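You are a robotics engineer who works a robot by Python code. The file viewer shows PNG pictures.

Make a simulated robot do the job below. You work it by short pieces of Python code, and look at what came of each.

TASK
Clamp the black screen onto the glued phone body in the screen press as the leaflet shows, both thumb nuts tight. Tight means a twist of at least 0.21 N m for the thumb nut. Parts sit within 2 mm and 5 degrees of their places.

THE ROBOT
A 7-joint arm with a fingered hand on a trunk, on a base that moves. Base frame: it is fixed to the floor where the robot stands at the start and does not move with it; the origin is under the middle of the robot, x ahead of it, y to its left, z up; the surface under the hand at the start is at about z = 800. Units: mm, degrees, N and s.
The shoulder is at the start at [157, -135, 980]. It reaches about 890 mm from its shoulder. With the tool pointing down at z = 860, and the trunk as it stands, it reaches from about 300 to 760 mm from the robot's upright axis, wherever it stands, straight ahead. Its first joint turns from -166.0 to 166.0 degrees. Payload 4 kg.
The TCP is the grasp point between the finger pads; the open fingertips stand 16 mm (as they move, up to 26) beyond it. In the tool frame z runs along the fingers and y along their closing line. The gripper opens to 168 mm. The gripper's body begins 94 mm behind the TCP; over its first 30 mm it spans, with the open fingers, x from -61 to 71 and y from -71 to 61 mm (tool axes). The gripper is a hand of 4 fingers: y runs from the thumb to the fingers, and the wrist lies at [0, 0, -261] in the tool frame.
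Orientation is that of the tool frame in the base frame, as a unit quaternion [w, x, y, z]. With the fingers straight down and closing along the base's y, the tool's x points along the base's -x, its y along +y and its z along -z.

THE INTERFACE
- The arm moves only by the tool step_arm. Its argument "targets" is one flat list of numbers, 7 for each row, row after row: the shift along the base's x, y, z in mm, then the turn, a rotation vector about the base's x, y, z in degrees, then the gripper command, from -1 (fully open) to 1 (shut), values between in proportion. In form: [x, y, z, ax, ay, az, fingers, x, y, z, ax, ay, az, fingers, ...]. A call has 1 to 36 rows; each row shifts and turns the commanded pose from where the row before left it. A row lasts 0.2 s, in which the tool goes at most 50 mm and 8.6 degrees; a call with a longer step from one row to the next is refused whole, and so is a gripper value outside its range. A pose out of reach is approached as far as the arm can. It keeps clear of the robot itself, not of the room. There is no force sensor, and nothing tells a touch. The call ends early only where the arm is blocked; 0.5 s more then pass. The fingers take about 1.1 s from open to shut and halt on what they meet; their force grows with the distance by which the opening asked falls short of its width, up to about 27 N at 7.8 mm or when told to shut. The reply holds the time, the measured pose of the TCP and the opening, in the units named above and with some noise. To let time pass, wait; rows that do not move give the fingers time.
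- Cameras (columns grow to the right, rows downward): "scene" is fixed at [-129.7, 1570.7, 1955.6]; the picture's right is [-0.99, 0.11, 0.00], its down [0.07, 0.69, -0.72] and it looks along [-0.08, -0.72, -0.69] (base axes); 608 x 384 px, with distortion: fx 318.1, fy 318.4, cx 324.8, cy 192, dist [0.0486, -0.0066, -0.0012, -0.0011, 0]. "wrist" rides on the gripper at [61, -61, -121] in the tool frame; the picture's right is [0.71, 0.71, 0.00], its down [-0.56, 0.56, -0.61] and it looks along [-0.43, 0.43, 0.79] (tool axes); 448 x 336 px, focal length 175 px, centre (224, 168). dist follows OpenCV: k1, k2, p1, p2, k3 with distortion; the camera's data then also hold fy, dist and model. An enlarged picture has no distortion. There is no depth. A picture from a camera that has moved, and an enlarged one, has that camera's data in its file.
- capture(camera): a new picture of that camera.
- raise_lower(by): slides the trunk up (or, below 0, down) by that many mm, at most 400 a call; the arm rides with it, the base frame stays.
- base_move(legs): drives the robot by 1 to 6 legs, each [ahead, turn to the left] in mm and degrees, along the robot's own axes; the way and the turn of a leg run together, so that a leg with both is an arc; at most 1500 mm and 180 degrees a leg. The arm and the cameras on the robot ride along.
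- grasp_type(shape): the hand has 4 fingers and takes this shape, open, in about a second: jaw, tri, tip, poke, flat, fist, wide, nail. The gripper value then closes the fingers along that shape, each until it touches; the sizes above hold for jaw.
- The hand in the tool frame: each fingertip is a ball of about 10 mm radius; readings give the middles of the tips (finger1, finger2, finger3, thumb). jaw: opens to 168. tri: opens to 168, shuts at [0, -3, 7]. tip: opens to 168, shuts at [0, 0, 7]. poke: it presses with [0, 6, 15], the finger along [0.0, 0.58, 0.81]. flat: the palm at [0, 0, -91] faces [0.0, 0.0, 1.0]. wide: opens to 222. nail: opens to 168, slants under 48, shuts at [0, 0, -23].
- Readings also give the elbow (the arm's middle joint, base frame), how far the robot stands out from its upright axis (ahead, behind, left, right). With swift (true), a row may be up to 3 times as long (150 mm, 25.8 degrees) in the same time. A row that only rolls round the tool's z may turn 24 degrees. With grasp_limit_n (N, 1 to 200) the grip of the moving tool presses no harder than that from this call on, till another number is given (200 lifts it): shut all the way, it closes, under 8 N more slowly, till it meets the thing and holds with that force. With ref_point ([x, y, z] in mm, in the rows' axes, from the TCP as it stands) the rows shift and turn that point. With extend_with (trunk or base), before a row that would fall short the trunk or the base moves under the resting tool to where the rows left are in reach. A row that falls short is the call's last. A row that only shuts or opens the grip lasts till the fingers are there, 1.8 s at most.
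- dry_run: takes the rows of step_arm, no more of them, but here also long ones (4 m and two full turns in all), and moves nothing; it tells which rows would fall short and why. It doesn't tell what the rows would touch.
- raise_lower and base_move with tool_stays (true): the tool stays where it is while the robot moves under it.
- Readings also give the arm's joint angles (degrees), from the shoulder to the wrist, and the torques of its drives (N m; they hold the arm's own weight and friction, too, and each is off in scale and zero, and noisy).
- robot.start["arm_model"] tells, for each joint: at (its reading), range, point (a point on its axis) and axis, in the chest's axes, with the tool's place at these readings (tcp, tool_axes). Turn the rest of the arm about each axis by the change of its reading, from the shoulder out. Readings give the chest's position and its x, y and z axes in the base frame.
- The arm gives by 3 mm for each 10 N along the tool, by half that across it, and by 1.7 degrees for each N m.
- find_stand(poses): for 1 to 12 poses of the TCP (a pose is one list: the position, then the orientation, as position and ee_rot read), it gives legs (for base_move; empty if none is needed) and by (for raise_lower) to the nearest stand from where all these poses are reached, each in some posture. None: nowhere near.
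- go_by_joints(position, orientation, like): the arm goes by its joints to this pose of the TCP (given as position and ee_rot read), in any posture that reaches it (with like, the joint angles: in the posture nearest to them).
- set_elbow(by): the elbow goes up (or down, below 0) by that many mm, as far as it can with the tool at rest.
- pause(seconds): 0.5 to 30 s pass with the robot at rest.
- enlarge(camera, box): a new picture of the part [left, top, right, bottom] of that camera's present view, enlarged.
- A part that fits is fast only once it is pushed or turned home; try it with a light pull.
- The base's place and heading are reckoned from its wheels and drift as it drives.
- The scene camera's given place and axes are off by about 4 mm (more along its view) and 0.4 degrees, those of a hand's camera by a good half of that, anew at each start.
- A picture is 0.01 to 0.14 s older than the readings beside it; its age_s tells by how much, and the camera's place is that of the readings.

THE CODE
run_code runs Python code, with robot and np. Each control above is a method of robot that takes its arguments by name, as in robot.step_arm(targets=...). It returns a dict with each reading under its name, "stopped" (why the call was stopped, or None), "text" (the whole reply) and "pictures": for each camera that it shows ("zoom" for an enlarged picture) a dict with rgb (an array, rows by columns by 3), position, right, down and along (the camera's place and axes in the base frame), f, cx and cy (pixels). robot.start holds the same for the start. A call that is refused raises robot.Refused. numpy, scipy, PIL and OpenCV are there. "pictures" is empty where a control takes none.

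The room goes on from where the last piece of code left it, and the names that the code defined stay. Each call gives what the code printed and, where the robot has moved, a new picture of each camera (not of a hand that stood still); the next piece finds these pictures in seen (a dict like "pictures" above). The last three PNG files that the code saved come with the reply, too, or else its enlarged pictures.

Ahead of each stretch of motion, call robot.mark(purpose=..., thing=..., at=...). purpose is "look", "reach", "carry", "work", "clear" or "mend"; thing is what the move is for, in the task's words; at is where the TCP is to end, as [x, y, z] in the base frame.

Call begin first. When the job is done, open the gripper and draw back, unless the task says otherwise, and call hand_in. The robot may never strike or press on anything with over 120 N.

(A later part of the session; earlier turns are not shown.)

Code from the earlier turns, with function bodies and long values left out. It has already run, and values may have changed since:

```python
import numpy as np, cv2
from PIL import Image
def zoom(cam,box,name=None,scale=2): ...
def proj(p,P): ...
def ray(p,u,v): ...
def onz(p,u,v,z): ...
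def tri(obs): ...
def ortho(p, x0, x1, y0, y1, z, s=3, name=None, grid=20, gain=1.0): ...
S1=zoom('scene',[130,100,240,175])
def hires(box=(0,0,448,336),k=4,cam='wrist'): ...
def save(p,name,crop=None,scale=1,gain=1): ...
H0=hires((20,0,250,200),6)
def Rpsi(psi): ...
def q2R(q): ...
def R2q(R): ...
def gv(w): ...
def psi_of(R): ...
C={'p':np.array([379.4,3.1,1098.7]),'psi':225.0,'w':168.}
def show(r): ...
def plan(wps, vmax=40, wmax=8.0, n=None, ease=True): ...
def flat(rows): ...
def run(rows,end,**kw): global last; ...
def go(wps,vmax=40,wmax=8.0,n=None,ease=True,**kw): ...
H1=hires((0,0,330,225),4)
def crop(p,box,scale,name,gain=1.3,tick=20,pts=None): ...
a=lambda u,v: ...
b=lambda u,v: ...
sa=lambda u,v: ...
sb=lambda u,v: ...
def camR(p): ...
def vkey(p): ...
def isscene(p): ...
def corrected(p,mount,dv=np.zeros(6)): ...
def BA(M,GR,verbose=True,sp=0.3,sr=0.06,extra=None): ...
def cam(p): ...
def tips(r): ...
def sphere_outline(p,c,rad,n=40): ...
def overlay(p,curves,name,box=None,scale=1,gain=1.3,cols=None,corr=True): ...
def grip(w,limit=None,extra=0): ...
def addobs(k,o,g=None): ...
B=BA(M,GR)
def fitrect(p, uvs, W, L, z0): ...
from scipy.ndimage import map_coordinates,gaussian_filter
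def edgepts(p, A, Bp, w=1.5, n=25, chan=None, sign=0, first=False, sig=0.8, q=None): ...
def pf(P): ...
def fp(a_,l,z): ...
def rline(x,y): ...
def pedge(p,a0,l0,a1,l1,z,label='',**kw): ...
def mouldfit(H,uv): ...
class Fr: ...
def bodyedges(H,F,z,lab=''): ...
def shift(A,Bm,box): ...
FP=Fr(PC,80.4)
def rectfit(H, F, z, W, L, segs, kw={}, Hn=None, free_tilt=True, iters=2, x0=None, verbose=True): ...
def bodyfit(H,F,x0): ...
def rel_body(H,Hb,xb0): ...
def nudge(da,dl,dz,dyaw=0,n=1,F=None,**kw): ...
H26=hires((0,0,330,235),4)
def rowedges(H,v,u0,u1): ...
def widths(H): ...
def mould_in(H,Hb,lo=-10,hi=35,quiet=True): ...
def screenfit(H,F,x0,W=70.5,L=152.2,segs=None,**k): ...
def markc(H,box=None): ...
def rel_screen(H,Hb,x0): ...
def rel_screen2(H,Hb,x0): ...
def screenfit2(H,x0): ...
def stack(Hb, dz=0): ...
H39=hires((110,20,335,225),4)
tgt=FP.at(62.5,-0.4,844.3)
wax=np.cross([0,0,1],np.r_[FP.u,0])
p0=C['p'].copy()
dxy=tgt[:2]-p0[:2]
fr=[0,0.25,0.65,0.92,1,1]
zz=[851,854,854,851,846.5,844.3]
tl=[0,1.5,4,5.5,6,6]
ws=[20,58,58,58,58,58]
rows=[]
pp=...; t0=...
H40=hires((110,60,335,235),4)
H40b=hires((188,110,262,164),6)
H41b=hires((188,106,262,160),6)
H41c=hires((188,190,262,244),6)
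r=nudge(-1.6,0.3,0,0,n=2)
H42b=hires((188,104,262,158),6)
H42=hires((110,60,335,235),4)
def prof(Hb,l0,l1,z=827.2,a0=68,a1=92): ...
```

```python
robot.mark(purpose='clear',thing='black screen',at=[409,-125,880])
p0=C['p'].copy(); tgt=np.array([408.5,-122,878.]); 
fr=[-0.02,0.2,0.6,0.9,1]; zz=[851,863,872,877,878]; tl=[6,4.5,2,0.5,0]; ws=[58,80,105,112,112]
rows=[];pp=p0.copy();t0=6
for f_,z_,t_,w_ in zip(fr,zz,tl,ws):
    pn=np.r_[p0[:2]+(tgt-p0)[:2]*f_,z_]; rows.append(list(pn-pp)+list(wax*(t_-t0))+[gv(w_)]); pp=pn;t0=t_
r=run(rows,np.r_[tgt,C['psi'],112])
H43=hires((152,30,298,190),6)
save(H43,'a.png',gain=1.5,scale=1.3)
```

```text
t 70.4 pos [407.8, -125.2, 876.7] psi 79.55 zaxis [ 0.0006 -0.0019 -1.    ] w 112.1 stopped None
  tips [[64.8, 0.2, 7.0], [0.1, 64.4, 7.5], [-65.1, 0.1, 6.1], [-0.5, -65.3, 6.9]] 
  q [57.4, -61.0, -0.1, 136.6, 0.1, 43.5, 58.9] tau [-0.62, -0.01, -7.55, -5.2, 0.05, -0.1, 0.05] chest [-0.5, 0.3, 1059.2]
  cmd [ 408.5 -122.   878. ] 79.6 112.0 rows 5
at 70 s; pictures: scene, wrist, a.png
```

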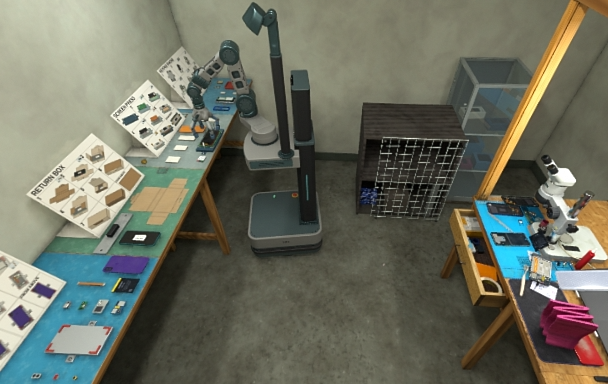

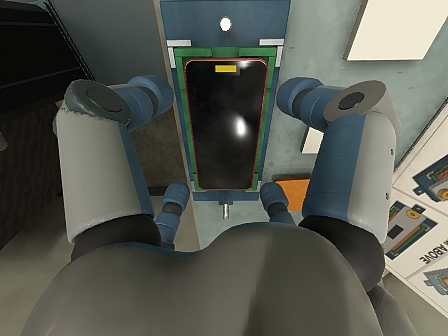

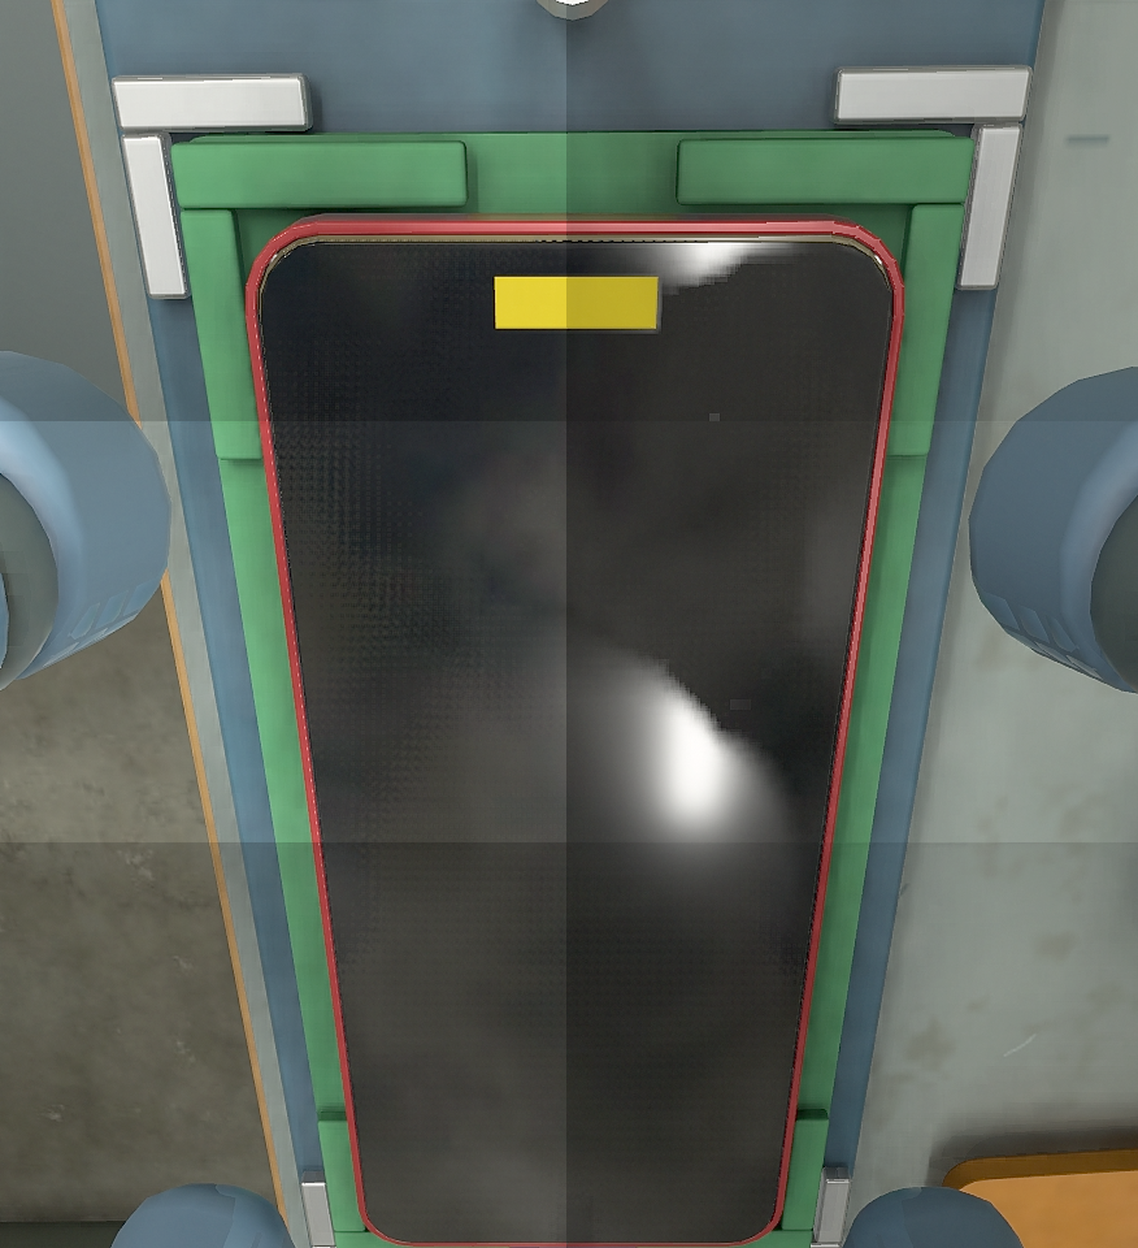

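```python
H43w=hires((110,0,335,225),4)
stack(H43)
m=mould_in(H43,H43);print('mould',np.round(m,2))
c=FP.edge(H43,m[0]+77.2,-20,m[0]+77.2,20,825.9,'rim outer near',chan=[1,-1,0],w=1.5,sign=-1)
c=FP.edge(H43,m[0]+75.8,-20,m[0]+75.8,20,825.9,'rim inner near',chan=[1,-1,0],w=1.2,sign=1)
print('mark',FP.to(onz(cam(H43),*markc(H43),827.0)))
FP.edge(H43,-20,50.5,40,50.5,812.76,'plate +l',w=2.2);FP.edge(H43,-20,-50,40,-50,812.76,'plate -l',w=2.2)
for a0 in (55,5,-55):
    o=[]
    for sg in (1,-1):
        c1=FP.edge(H43,a0-9,sg*37+m[1],a0+9,sg*37+m[1],826,chan=[1,-1,0],w=1.4,sign=sg,quiet=True)
        c2=FP.edge(H43,a0-9,sg*35.7+m[1],a0+9,sg*35.7+m[1],826,chan=[1,-0.3,0],w=1.4,sign=-sg,quiet=True)
        o+=[np.polyval(c1,a0),np.polyval(c2,a0)]
    print(a0,np.round(o,2),'rim w %.2f screen w %.2f'%(o[0]-o[2],o[1]-o[3]),'dl %.2f'%((o[1]+o[3]-o[0]-o[2])/2))
crop(H43w,(380,0,560,140),5,'a.png');crop(H43w,(300,720,620,900),3.5,'b.png')
FD=Fr((533,-259.5),175.2)
OR=[1,0,-1]
for z in (814.0,814.5,815):
    print(z)
    FD.edge(H0,-60,34,60,34,z,'H0 +l',chan=OR,w=3,sign=1)
    FD.edge(H0,-60,-34,20,-34,z,'H0 -l',chan=OR,w=3,sign=-1)
    FD.edge(H0,-75,-24,-75,24,z,'H0 far',chan=OR,w=3,sign=1)
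    FD.edge(H0,75,10,75,25,z,'H0 near',chan=OR,w=3,sign=-1)
    FD.edge(H1,-60,-34,-45,-34,z,'H1 -l',chan=OR,w=4,sign=-1)
    FD.edge(H26,50,-34,68,-34,z,'H26 -l',chan=OR,w=4,sign=-1)
    FD.edge(H26,75,-20,75,20,z,'H26 near',chan=OR,w=3,sign=-1)
```

```text
bracket 88.62  wall-bracket -11.33  mark-wall -8.24  mark-bracket -19.57
mould [ -0.63   0.41 819.46  -0.15]
rim outer near a=76.60 at l=0 yaw -0.55 sd 0.01 n 25
rim inner near a=75.42 at l=0 yaw -0.42 sd 0.01 n 25
mark [69.01771999  0.94424183]
plate +l l=51.27 at a=10 yaw 0.14 sd 0.02 n 23
plate -l l=-50.12 at a=10 yaw 0.08 sd 0.01 n 25
55 [ 37.5   36.33 -35.98 -34.78] rim w 73.48 screen w 71.12 dl 0.02
5 [ 37.09  35.9  -36.38 -35.19] rim w 73.48 screen w 71.10 dl 0.00
-55 [ 36.66  35.42 -36.89 -35.69] rim w 73.54 screen w 71.11 dl -0.02
814.0
H0 +l l=34.36 at a=0 yaw -0.37 sd 0.02 n 24
H0 -l l=-33.84 at a=-20 yaw -0.34 sd 0.01 n 25
H0 far a=-76.64 at l=0 yaw -0.37 sd 0.01 n 25
H0 near a=73.44 at l=18 yaw -0.34 sd 0.02 n 25
H1 -l l=-34.95 at a=-52 yaw -0.72 sd 0.02 n 24
H26 -l l=-32.81 at a=59 yaw -0.44 sd 0.01 n 22
H26 near a=74.01 at l=0 yaw -0.43 sd 0.01 n 25
814.5
H0 +l l=34.54 at a=0 yaw -0.38 sd 0.02 n 24
H0 -l l=-33.57 at a=-20 yaw -0.33 sd 0.01 n 25
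H0 far a=-76.27 at l=0 yaw -0.34 sd 0.02 n 25
H0 near a=73.63 at l=18 yaw -0.38 sd 0.01 n 25
H1 -l l=-34.17 at a=-52 yaw -0.66 sd 0.02 n 25
H26 -l l=-32.33 at a=59 yaw -0.44 sd 0.01 n 22
H26 near a=74.08 at l=0 yaw -0.43 sd 0.01 n 25
815
H0 +l l=34.72 at a=0 yaw -0.37 sd 0.02 n 25
H0 -l l=-33.31 at a=-20 yaw -0.33 sd 0.01 n 25
H0 far a=-75.90 at l=0 yaw -0.34 sd 0.02 n 25
H0 near a=73.82 at l=18 yaw -0.35 sd 0.01 n 25
H1 -l l=-33.38 at a=-52 yaw -0.68 sd 0.02 n 25
H26 -l l=-31.85 at a=59 yaw -0.47 sd 0.01 n 22
H26 near a=74.14 at l=0 yaw -0.43 sd 0.01 n 25
at 70 s; pictures: a.png, b.png
```

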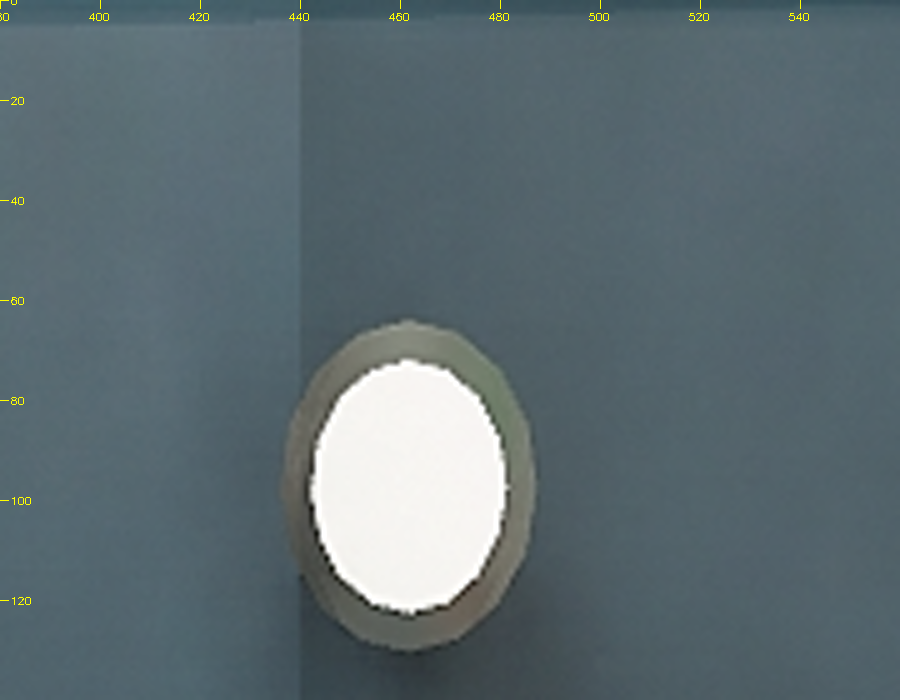

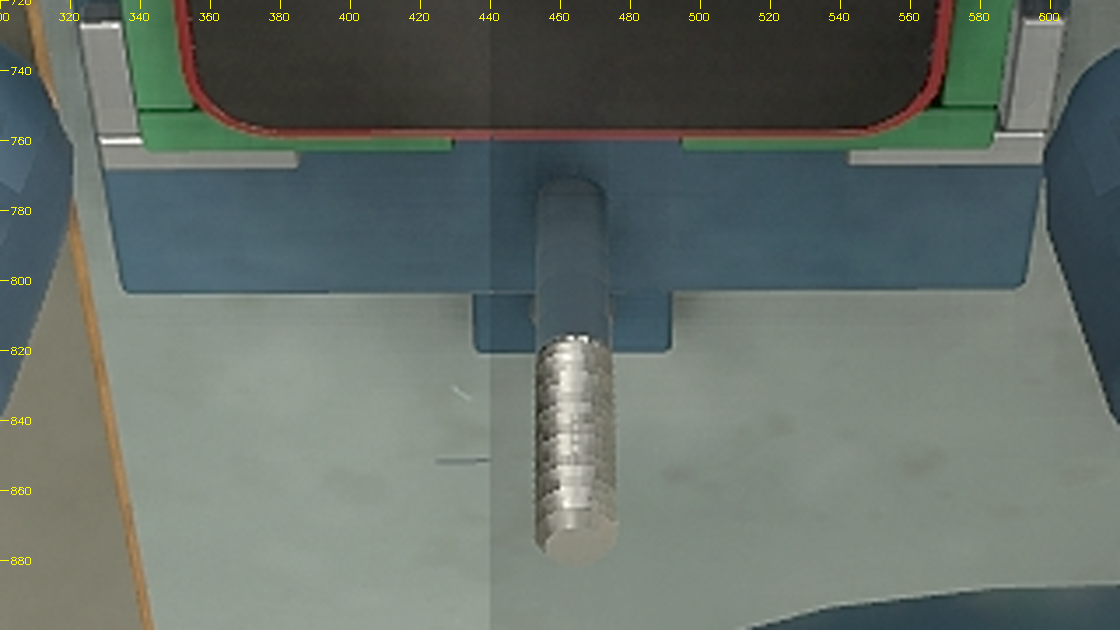

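```python
Pd=FD.at(-1.2,0.0,0)[:2];print(Pd)
robot.mark(purpose='reach',thing='orange pad',at=[Pd[0],Pd[1],822])
rows,end=plan([((425,-142,887),95,116),((480,-205,886),135,116),((Pd[0]-3,Pd[1]+3,858),171.5,116),((Pd[0],Pd[1],838),174.85,116),((Pd[0],Pd[1],822.3),174.85,116)],vmax=30,wmax=8)
print(robot.dry_run(targets=flat(rows))['text'],len(rows))
r=run(rows,end)
print(np.round(FD.to(tips(r)),1),np.round(tips(r)[:,2],1))
H44=hires((110,20,335,225),4)
save(H44,'a.png',gain=1.3)
def padfit(H,F,x0):
    segs=[('+l',-28,28,dict(sign=1)),('-l',-28,28,dict(sign=-1)),('+l',58,66,dict(sign=1)),('-l',58,66,dict(sign=-1)),('+a',-22,22,dict(sign=-1)),('-a',-22,22,dict(sign=1))]
    return rectfit(H,F,0,68.1,149.9,segs,dict(chan=OR,w=2.2),x0=x0,iters=3)
x=padfit(H44,FD,[-1.2,.6,814.6,0,0,-.4]); print(H44['position'][2]-x[2]-121)
```

```text
[ 534.19579143 -259.60041341]
every row is in reach
fingertips at the last pose, as now bent (base frame): [[492.0, -210.0, 816.0], [584.0, -218.0, 815.0], [576.0, -310.0, 816.0], [483.0, -302.0, 815.0]] 15
t 73.9 pos [533.9, -259.8, 822.5] psi 174.95 zaxis [ 0.0053  0.0019 -1.    ] w 114.5 stopped None
  tips [[67.3, 0.1, 6.0], [0.1, 67.1, 6.8], [-67.4, -0.4, 6.4], [0.3, -66.2, 7.0]] 
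  q [65.8, -50.8, 36.2, 96.1, -0.1, 47.6, -55.0] tau [0.46, -0.05, -15.97, -5.7, 0.0, -0.04, 0.05] chest [-0.3, 0.7, 1057.6]
  cmd [ 534.2 -259.6  822.3] 174.85 116.0 rows 15
[[ 46.4  47.7]
 [-48.5  47.1]
 [-48.1 -48.4]
 [ 46.3 -46.6]] [816.4 816.1 816.2 815.1]
a -0.07 l 0.54 z 815.24 roll -0.01 pitch 0.15 yaw -0.32 res 0.13
7.4583058627976015
at 74 s; pictures: scene, wrist, a.png
```

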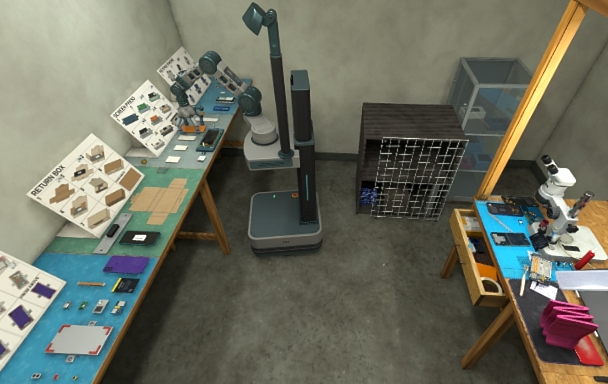

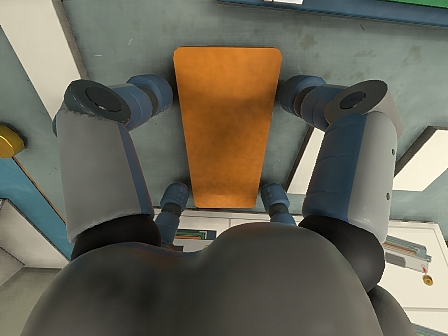

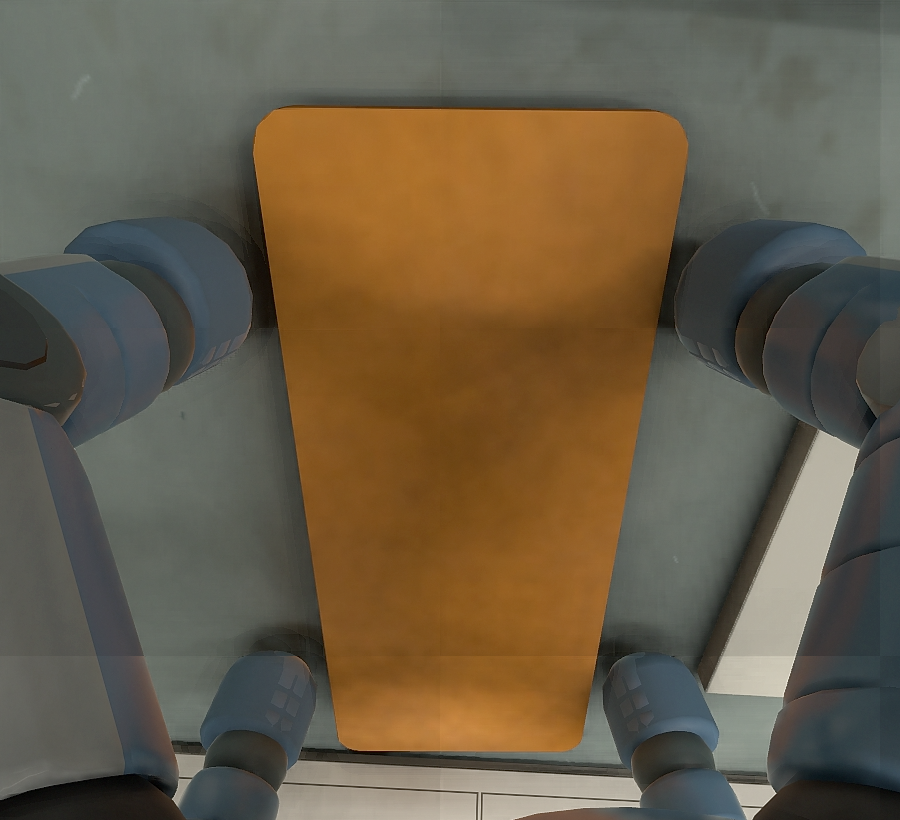

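```python
r=run([[0,0,0,0,0,0,gv(w)] for w in (110,104,98,93,93)],np.r_[C['p'],C['psi'],93],grasp_limit_n=4)
H45=hires((110,20,335,225),4)
x=padfit(H45,FD,[-.5,.6,815,0,0,-.4]); print(H45['position'][2]-x[2]-121)
robot.mark(purpose='carry',thing='orange pad',at=[406,-135,840])
r=go([(C['p']+[-0.5,0,8],C['psi'],93)],n=3)
H46=hires((110,20,335,225),4)
x=padfit(H46,FD,[-.5,.6,822.5,0,0,-.4]); print(H46['position'][2]-x[2]-121)
def pw(H):
    e=[rowedges({'rgb':np.clip(H['rgb'][...,[0,0,0]].astype(int)-H['rgb'][...,[2,2,2]]+100,0,255)},v,*u) for v,u in[(190,(245,275)),(190,(668,700)),(450,(280,310)),(450,(625,655)),(620,(305,335)),(620,(595,625))]]
    return np.round(np.diff(e)[::2],2)
print(pw(H45),pw(H46))
Image.fromarray(np.hstack([H45['rgb'][:,160:760],H46['rgb'][:,160:760]])).save('a.png')
```

```text
t 75.2 pos [534.3, -260.0, 822.4] psi 174.84 zaxis [ 0.0045  0.0001 -1.    ] w 100.2 stopped None
  tips [[58.0, -0.6, 6.5], [0.8, 59.3, 7.1], [-58.3, 0.4, 6.7], [-0.2, -60.4, 6.4]] 
  q [65.8, -50.8, 36.2, 96.0, -0.1, 47.6, -54.9] tau [-0.02, 0.3, -15.78, -5.46, 0.02, 0.04, 0.02] chest [-0.3, 0.5, 1057.6]
  cmd [ 534.2 -259.6  822.3] 174.85 93.0 rows 5
a -0.58 l -0.86 z 815.43 roll 0.05 pitch 0.16 yaw 0.42 res 0.11
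7.570860178740986
t 76.0 pos [532.5, -260.3, 830.7] psi 174.84 zaxis [ 0.0063 -0.0007 -1.    ] w 100.2 stopped None
  tips [[58.0, -0.6, 6.5], [0.8, 59.3, 7.1], [-58.3, 0.4, 6.7], [-0.2, -60.4, 6.4]] 
  q [65.9, -50.8, 35.0, 96.2, -0.1, 48.5, -54.9] tau [-0.64, 0.74, -15.34, -6.06, 0.02, 0.08, 0.01] chest [-0.3, 0.5, 1057.6]
  cmd [ 533.7 -259.6  830.3] 174.85 93.0 rows 3
a -0.56 l -0.84 z 821.72 roll 0.05 pitch 0.13 yaw 0.41 res 0.11
7.676452876722465
[422.89 337.89 282.24] [422.71 337.52 281.94]
at 76 s; pictures: scene, wrist, a.png
```

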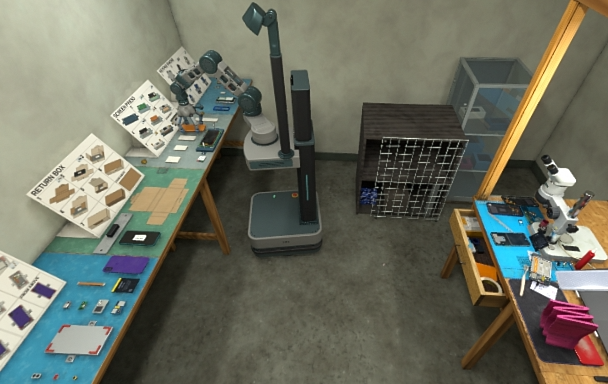

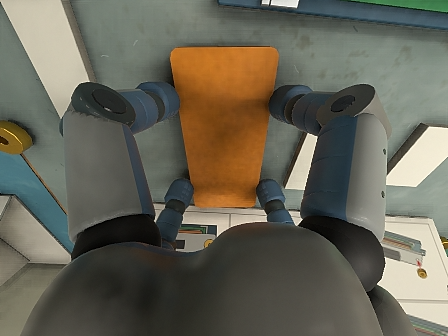

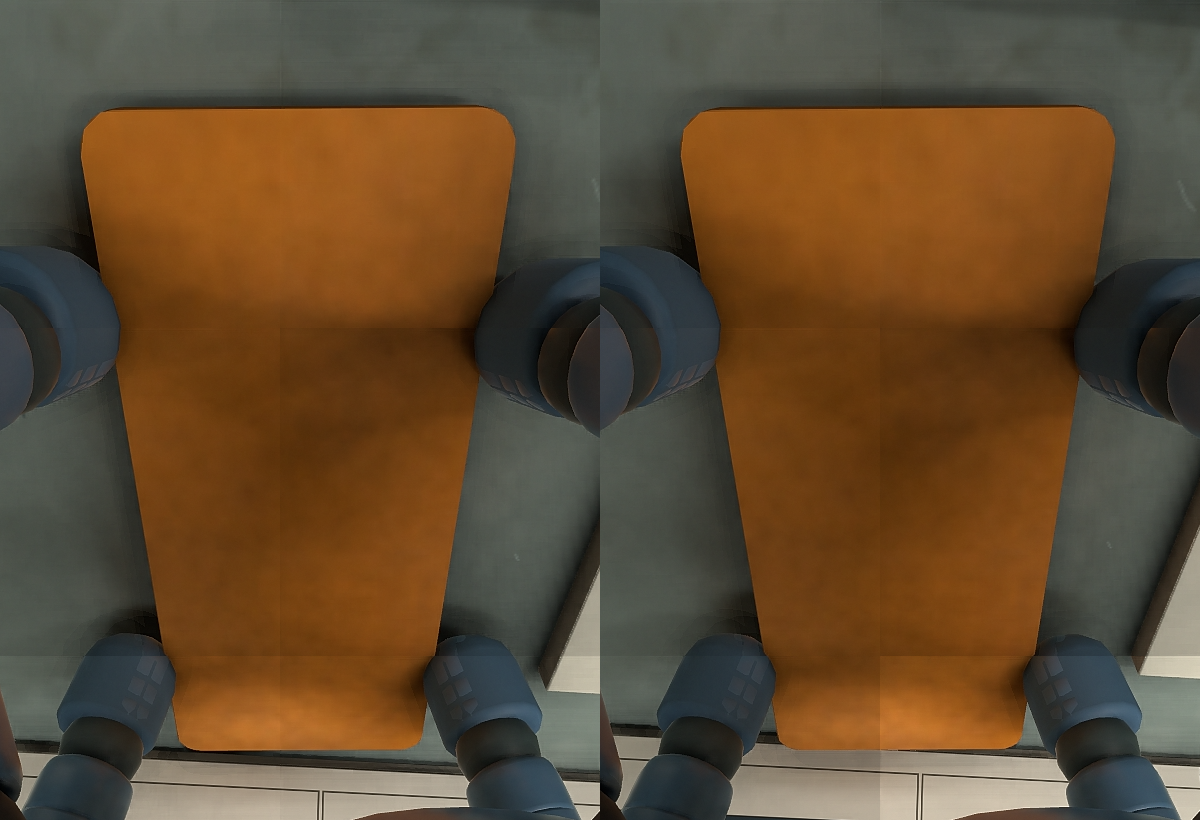

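```python
HN=hires((0,100,74,154),6); save(HN,'c.png',scale=2,gain=1.3)
rows,end=plan([((530,-257,856),173,93),((508,-235,884),158,93),((450,-170,891),112,93),((410,-139,877),81,93),((407.1,-135.8,861),79.3,93),((407.1,-135.8,845.5),79.3,93)],vmax=26,wmax=7)
print(robot.dry_run(targets=flat(rows))['text'],len(rows))
r=run(rows,end)
H47=hires((110,10,335,225),4)
save(H47,'a.png',gain=1.3)
def rel_pad(H,x0):
    x=padfit(H,FP,x0); m=mould_in(H,H)
    br=np.mean([np.polyval(FP.edge(H,90,s*31,90,s*45,817.46,chan=[1,1,1],w=2.5,sign=-1,quiet=True),s*38) for s in(1,-1)])
    print('mould',np.round(m,2),'bracket %.2f'%br)
    print('pad-press: a %.2f l %.2f yaw %.2f, underside over glass %.1f'%(x[0]-(br-90),x[1]-m[1]-0.05,x[5]-m[3]+0.1,x[2]-6.1-(m[2]+5.88+2.0)))
    return x
x=rel_pad(H47,[0,.3,837.5,0,0,0])
```

```text
every row is in reach
fingertips at the last pose, as now bent (base frame): [[455.0, -103.0, 838.0], [440.0, -185.0, 838.0], [358.0, -169.0, 838.0], [373.0, -87.0, 838.0]] 17
t 79.8 pos [406.7, -136.4, 844.8] psi 79.44 zaxis [-0.0019 -0.0006 -1.    ] w 100.0 stopped None
  tips [[58.0, -0.6, 6.5], [0.8, 59.3, 7.1], [-58.3, 0.4, 6.7], [-0.2, -60.4, 6.4]] 
  q [61.0, -62.9, 7.4, 136.6, 0.0, 36.2, 57.5] tau [0.4, 0.35, -9.43, -4.53, -0.13, -0.03, -0.03] chest [-0.1, -0.7, 1058.8]
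  cmd [ 407.1 -135.8  845.5] 79.3 93.0 rows 17
a 1.25 l 1.36 z 836.32 roll 2.54 pitch 0.11 yaw -0.36 res 0.12
mould [  0.08   0.81 818.46   0.93] bracket 89.56
pad-press: a 1.68 l 0.50 yaw -1.19, underside over glass 3.9
at 80 s; pictures: scene, wrist, c.png, a.png
```

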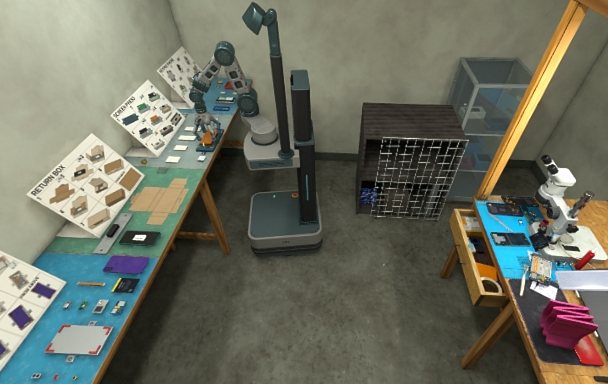

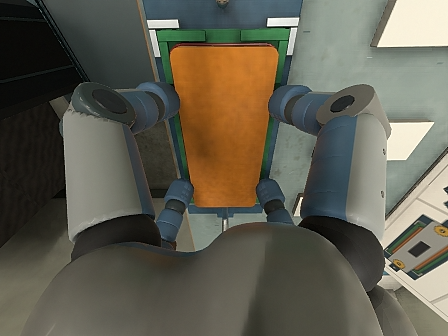

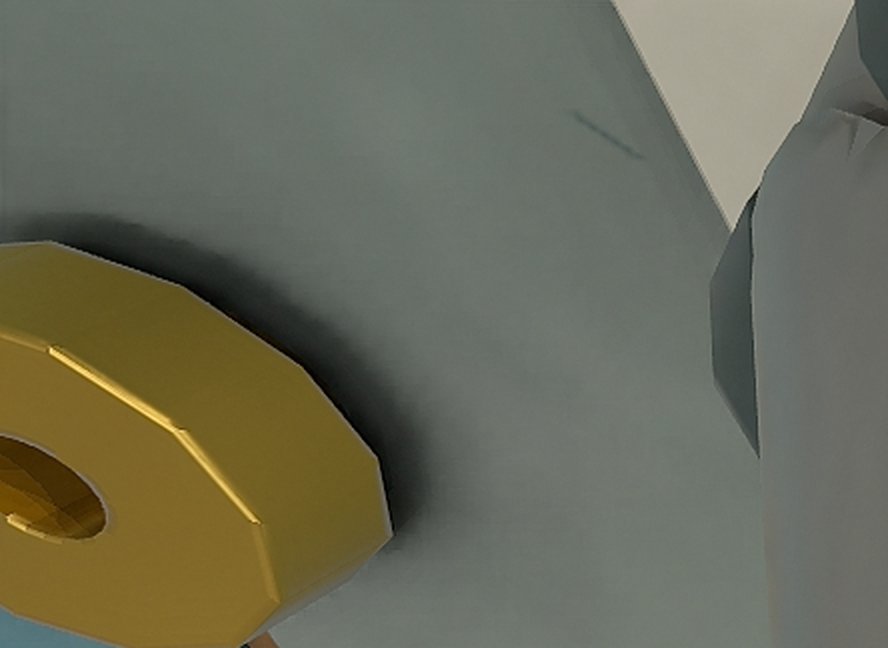

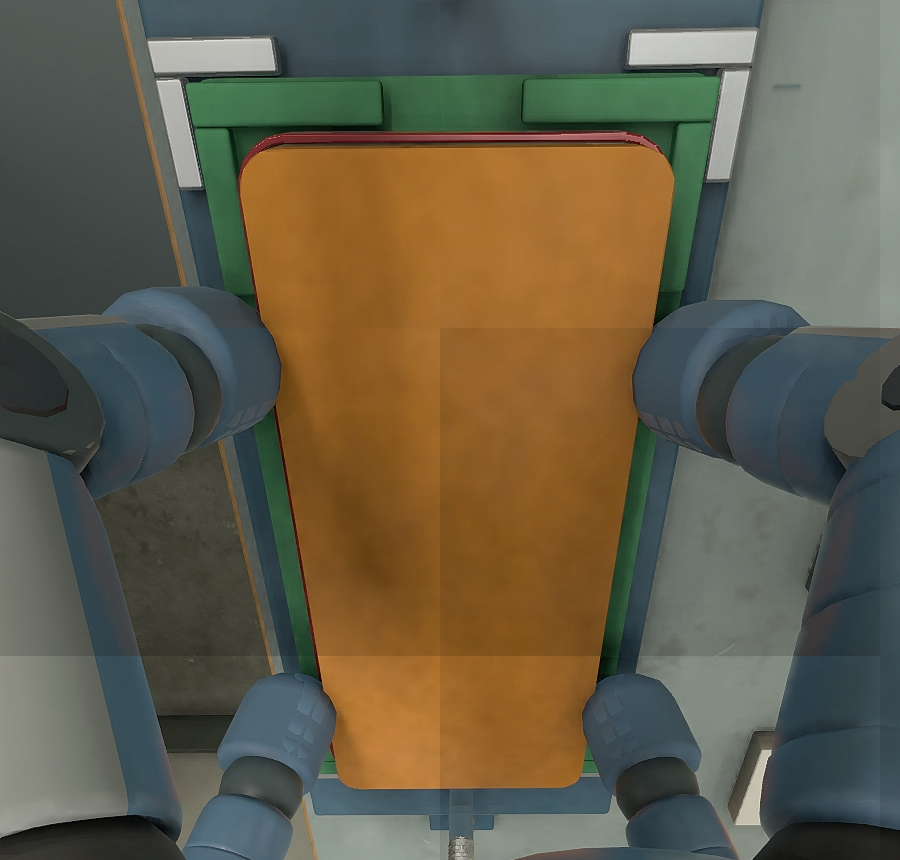

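```python
OR=[.5,1,-1.5]
def rel_pad(H,x0):
    x=padfit(H,FP,x0); m=mould_in(H,H,lo=-22,hi=18)
    br=np.mean([np.polyval(FP.edge(H,90,s*31,90,s*45,817.46,chan=[1,1,1],w=2.5,sign=-1,quiet=True),s*38) for s in(1,-1)])
    print('mould',np.round(m,2),'bracket %.2f'%br)
    print('pad-press: a %.2f l %.2f yaw %.2f, underside over glass %.1f'%(x[0]-(br-90),x[1]-m[1]-0.05,x[5]-m[3]+0.1,x[2]-6.1-(m[2]+5.88+2.0)))
    return x
x=rel_pad(H47,[0,.8,837,0,0,0])
```

```text
a 1.22 l 1.16 z 835.59 roll 0.09 pitch -0.05 yaw -0.26 res 0.15
mould [  0.07   0.78 819.1   -0.08] bracket 89.56
pad-press: a 1.66 l 0.34 yaw -0.09, underside over glass 2.5
at 80 s; pictures: none, as the robot has not moved
```

```python
r=nudge(-1.4,-0.3,-3.4,0,n=3)
H48=hires((110,10,335,225),4)
x=rel_pad(H48,[0,.6,833.3,0,0,0]); print(H48['position'][2]-x[2]-121)
save(H48,'a.png',gain=1.3)
```

```text
t 80.5 pos [404.8, -137.6, 842.8] psi 79.44 zaxis [ 0.  0. -1.] w 100.0 stopped None
  tips [[58.0, -0.6, 6.5], [0.8, 59.3, 7.1], [-58.3, 0.4, 6.7], [-0.2, -60.4, 6.4]] 
  q [61.2, -62.9, 7.7, 136.8, 0.0, 35.5, 57.3] tau [0.05, 0.35, -8.96, -4.6, -0.07, -0.04, 0.0] chest [-0.2, -0.7, 1058.8]
  cmd [ 406.57 -137.13  842.1 ] 79.3 93.0 rows 3
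a 0.41 l -1.27 z 833.56 roll 0.40 pitch -0.15 yaw -0.26 res 0.13
mould [  0.58  -0.97 819.46  -0.08] bracket 90.10
pad-press: a 0.31 l -0.36 yaw -0.08, underside over glass 0.1
8.339907358999312
at 81 s; pictures: scene, wrist, a.png
```

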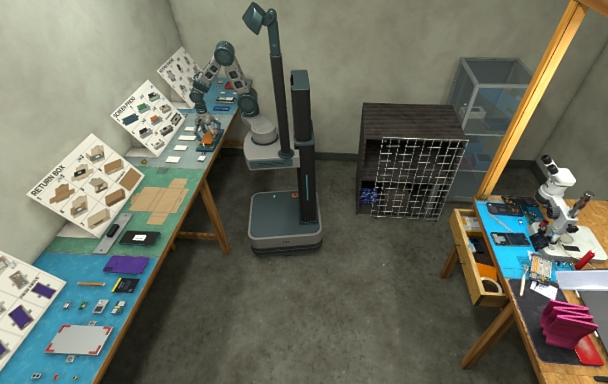

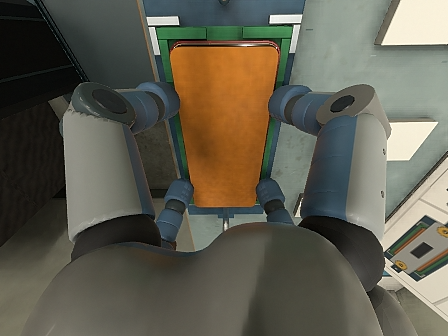

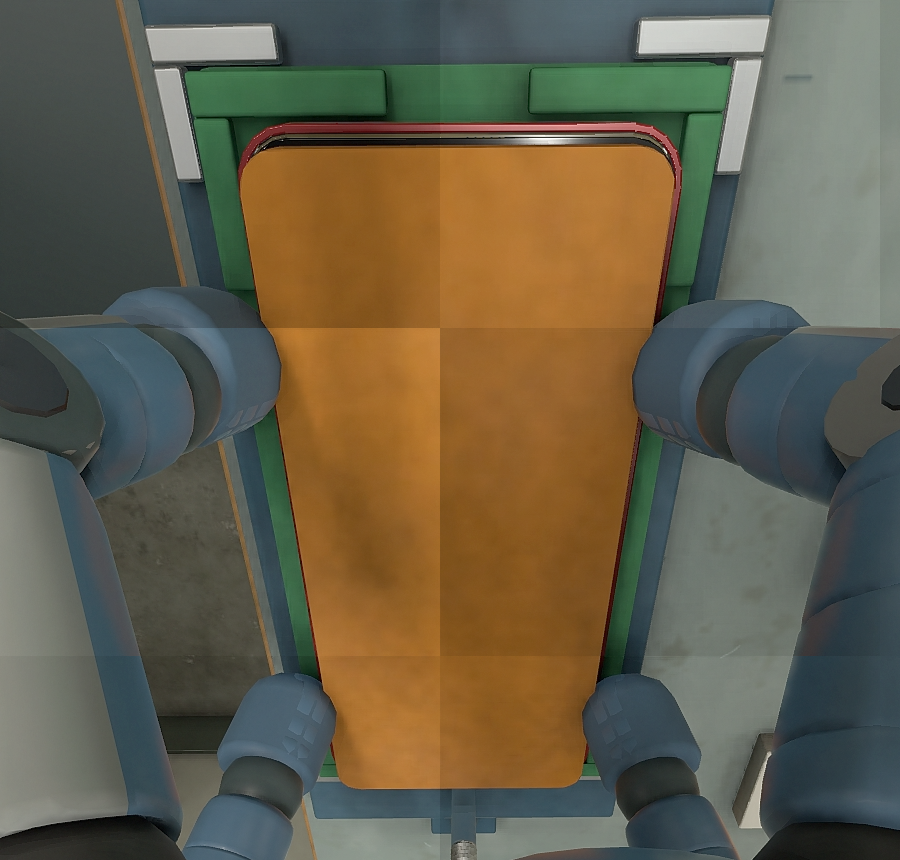

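```python
d=0.2*FP.v
rows=[[d[0],d[1],-1.4,0,0,0,gv(93)],[0,0,0,0,0,0,gv(96.5)]]+[[0,0,0,0,0,0,gv(w)] for w in (99.8,103.1,106.4,109.7,115)]
robot.mark(purpose='clear',thing='orange pad',at=[406.7,-137.2,840.7])
r=run(rows,np.r_[C['p']+np.r_[d,-1.4],C['psi'],115])
H49=hires((110,10,335,225),4)
x=rel_pad(H49,[0,0,833.0,0,0,0]); print(H49['position'][2]-x[2]-121)
save(H49,'a.png',gain=1.3)
p=zoom('scene',[195,120,225,150],'c.png')
```

```text
t 82.3 pos [406.1, -138.1, 840.2] psi 79.44 zaxis [-0.0019 -0.0006 -1.    ] w 115.3 stopped None
  tips [[66.2, 0.2, 7.0], [0.2, 65.5, 7.1], [-66.6, 0.7, 7.0], [0.2, -67.8, 7.3]] 
  q [61.1, -62.8, 8.1, 136.8, 0.0, 35.2, 57.2] tau [-0.21, 0.2, -9.11, -4.69, -0.06, 0.0, 0.02] chest [-0.2, -0.6, 1058.8]
  cmd [ 406.77 -137.16  840.7 ] 79.3 115.0 rows 7
a 0.89 l 0.66 z 831.73 roll -0.07 pitch 0.24 yaw -0.16 res 0.15
mould [  1.31   0.4  819.57  -0.05] bracket 90.85
pad-press: a 0.03 l 0.21 yaw -0.01, underside over glass -1.8
8.465145609283127
at 82 s; pictures: scene, wrist, a.png, c.png
```

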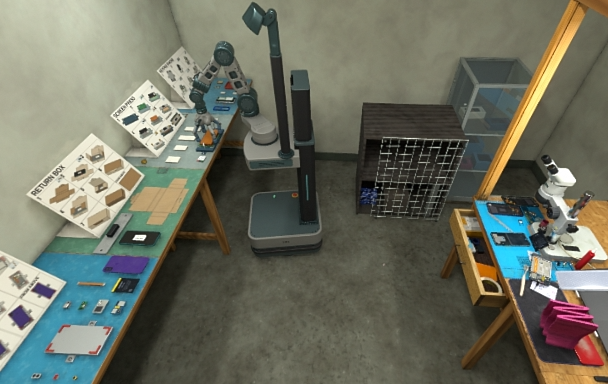

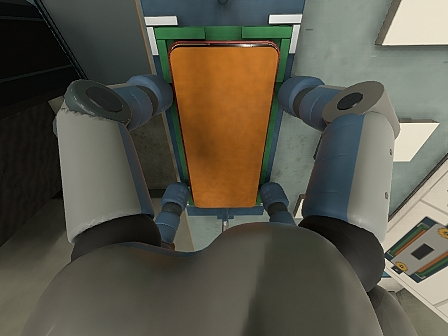

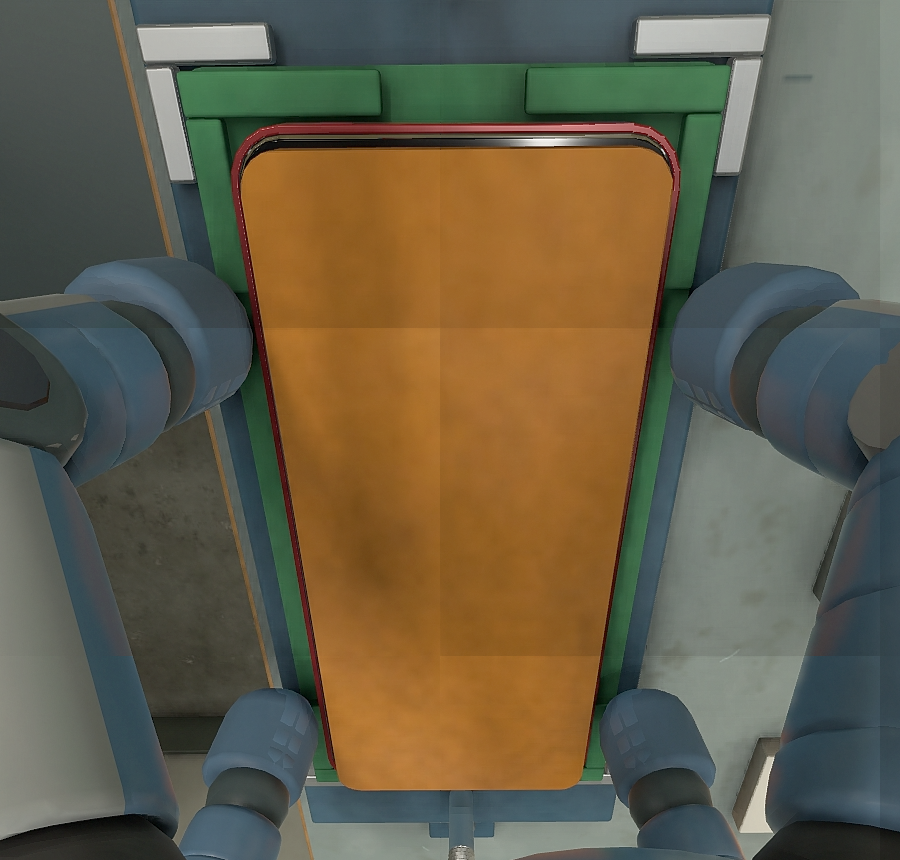

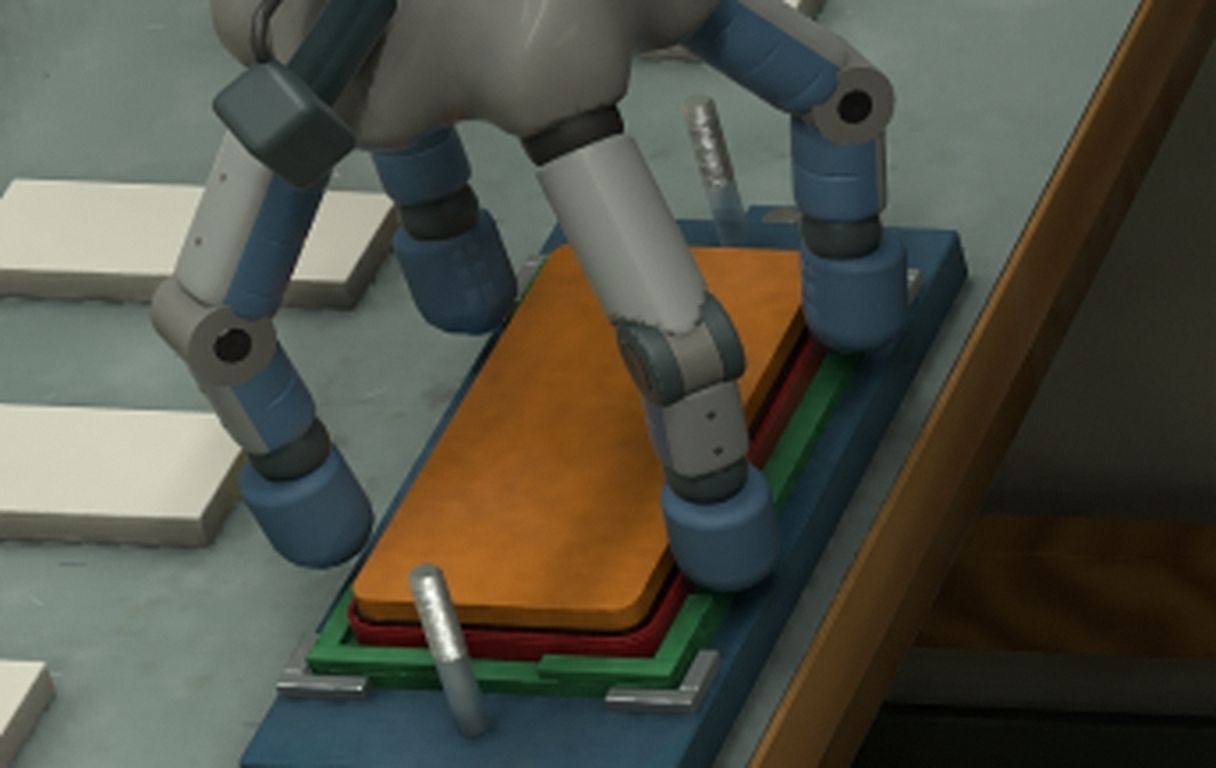

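```python
SB=zoom('scene',[85,205,150,260],'a.png')
ortho(cam(SB),600,820,400,720,808,4,'b.png',grid=20)
SF=zoom('scene',[130,130,330,290],'c.png')
```

```text
at 82 s; pictures: a.png, b.png, c.png
```

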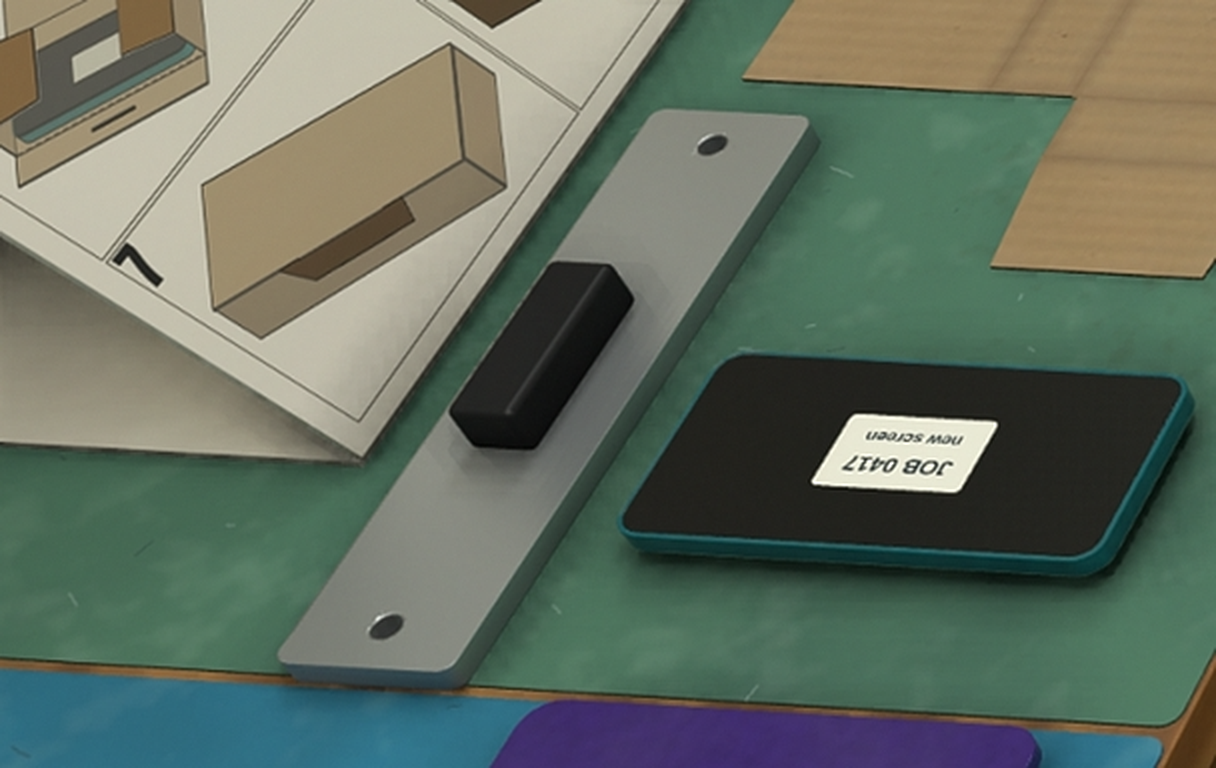

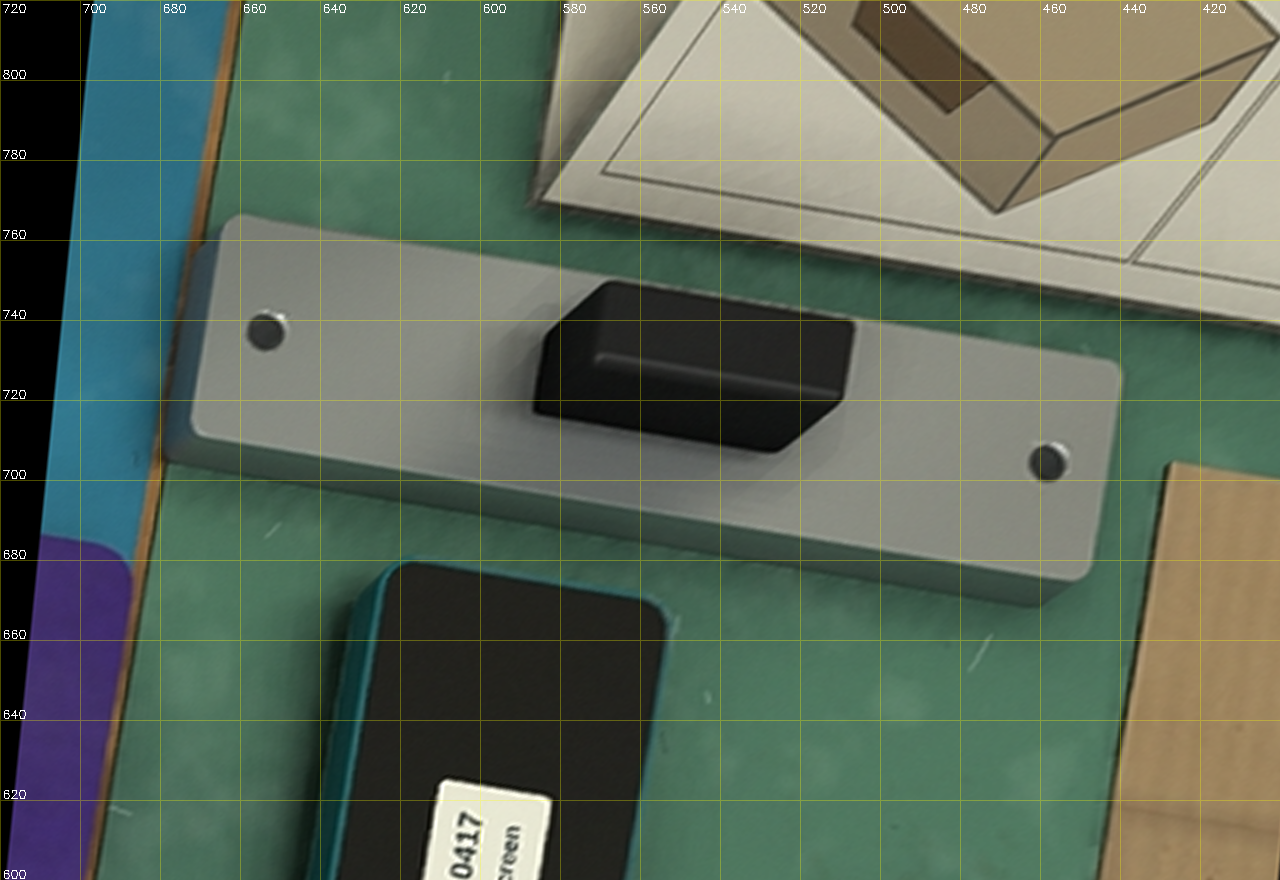

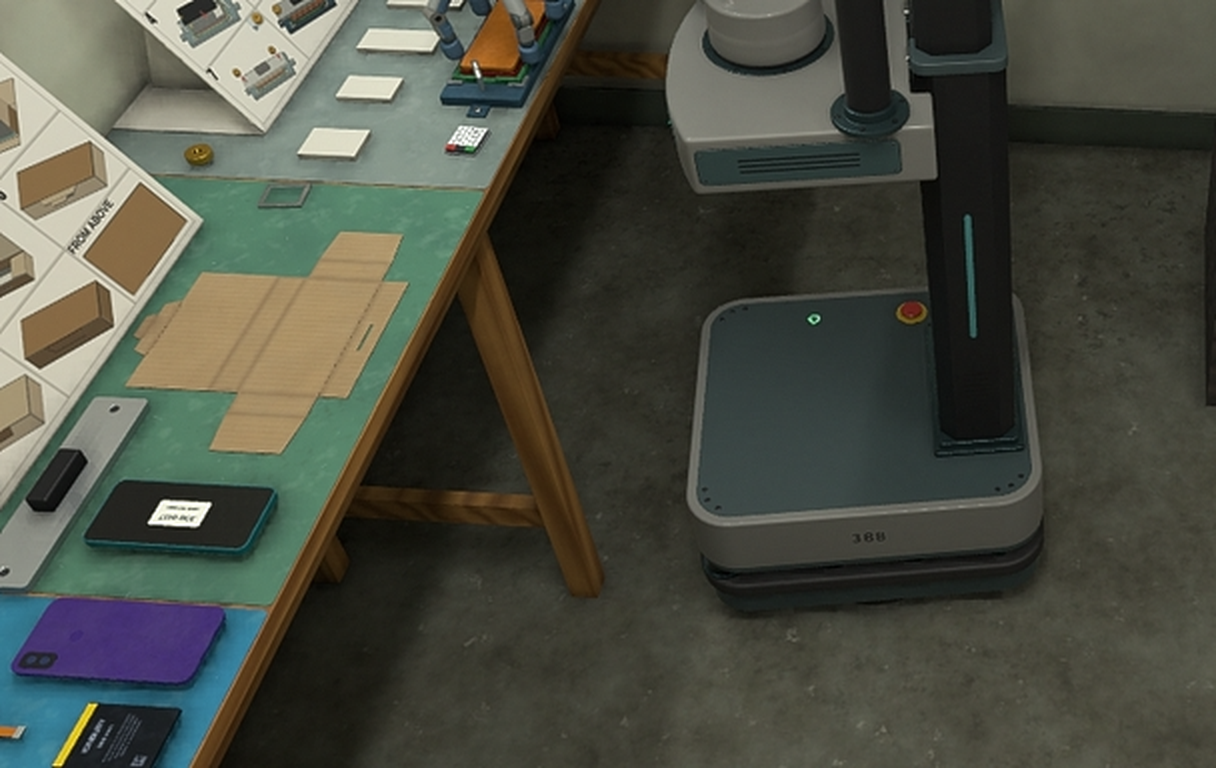

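```python
q=cam(SF)
print('foot',[np.round(onz(q,u/2,v/2,0)) for u,v in[(572,597),(600,596),(605,577)]])
print('base corners',[np.round(onz(q,u/2,v/2,z)) for u,v,z in[(730,612,0),(690,505,280),(1042,495,280),(710,305,280)]])
print('other foot',[np.round(onz(q,u/2,v/2,0)) for u,v in[(550,138),(340,582)]])
print('chest',[np.round(onz(q,u/2,v/2,z)) for u,v,z in[(697,192,700),(697,192,750),(936,178,750),(668,90,850)]])
nutB=tri([(cam(S1),300+347/4,60+19/4),(cam(HN),25/2,485/2)]);print('nutB',nutB)
print('nutA',B['X']['nut'])
# leaflet (return box): bottom corner, and top corner from the vertical plane through its side
S0=robot.start['pictures']['scene']
SL=zoom('scene',[0,120,160,250],'a.png')
BAR=np.array([721,556,825.])
def pose(p,psi): return [float(v) for v in p]+[float(v) for v in R2q(Rpsi(psi))]
nA=[738.7,53.7,820]; nB=[nutB[0][0],nutB[0][1],820]
SLp=[423,-38,865];SRp=[390,-233,865]
for nm,ps in {'bar':[pose(BAR,125)],'bar+press':[pose(BAR,125),pose([406,-135,850],125)],'all':[pose(BAR,125),pose([406,-135,850],125),pose(nA,170),pose(nB,170),pose(SLp,125),pose(SRp,125)],'nA':[pose(nA,170)],'nB':[pose(nB,170)]}.items():
    r_=robot.find_stand(poses=ps); print(nm,r_['text'])
```

```text
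foot [array([469., 144.,   0.]), array([426., 146.,   0.]), array([423., 111.,  -0.])]
base corners [array([228., 195.,   0.]), array([241., 210., 280.]), array([-243.,  241.,  280.]), array([ 237., -184.,  280.])]
other foot [array([  654., -1004.,    -0.]), array([826.,  80.,   0.])]
chest [array([174.,  47., 700.]), array([162., 108., 750.]), array([-128.,  110.,  750.]), array([185.,  34., 850.])]
nutB (array([ 509.51178685, -453.78439238,  815.35615069]), [np.float64(0.7763660503120654), np.float64(0.7763660503120043)])
nutA [738.918281    53.96201387 814.92353129]
bar legs: [[0.0, 63.4], [503.1, 0.0], [0.0, -63.4]]
by: 0.0
bar+press legs: [[0.0, 63.4], [503.1, 0.0], [0.0, -63.4]]
by: 0.0
all legs: None
by: None
nA legs: [[0.0, 45.0], [106.1, 0.0], [0.0, -30.0]]
by: 0.0
nB legs: []
by: 0.0
at 82 s; pictures: scene, wrist, a.png
```

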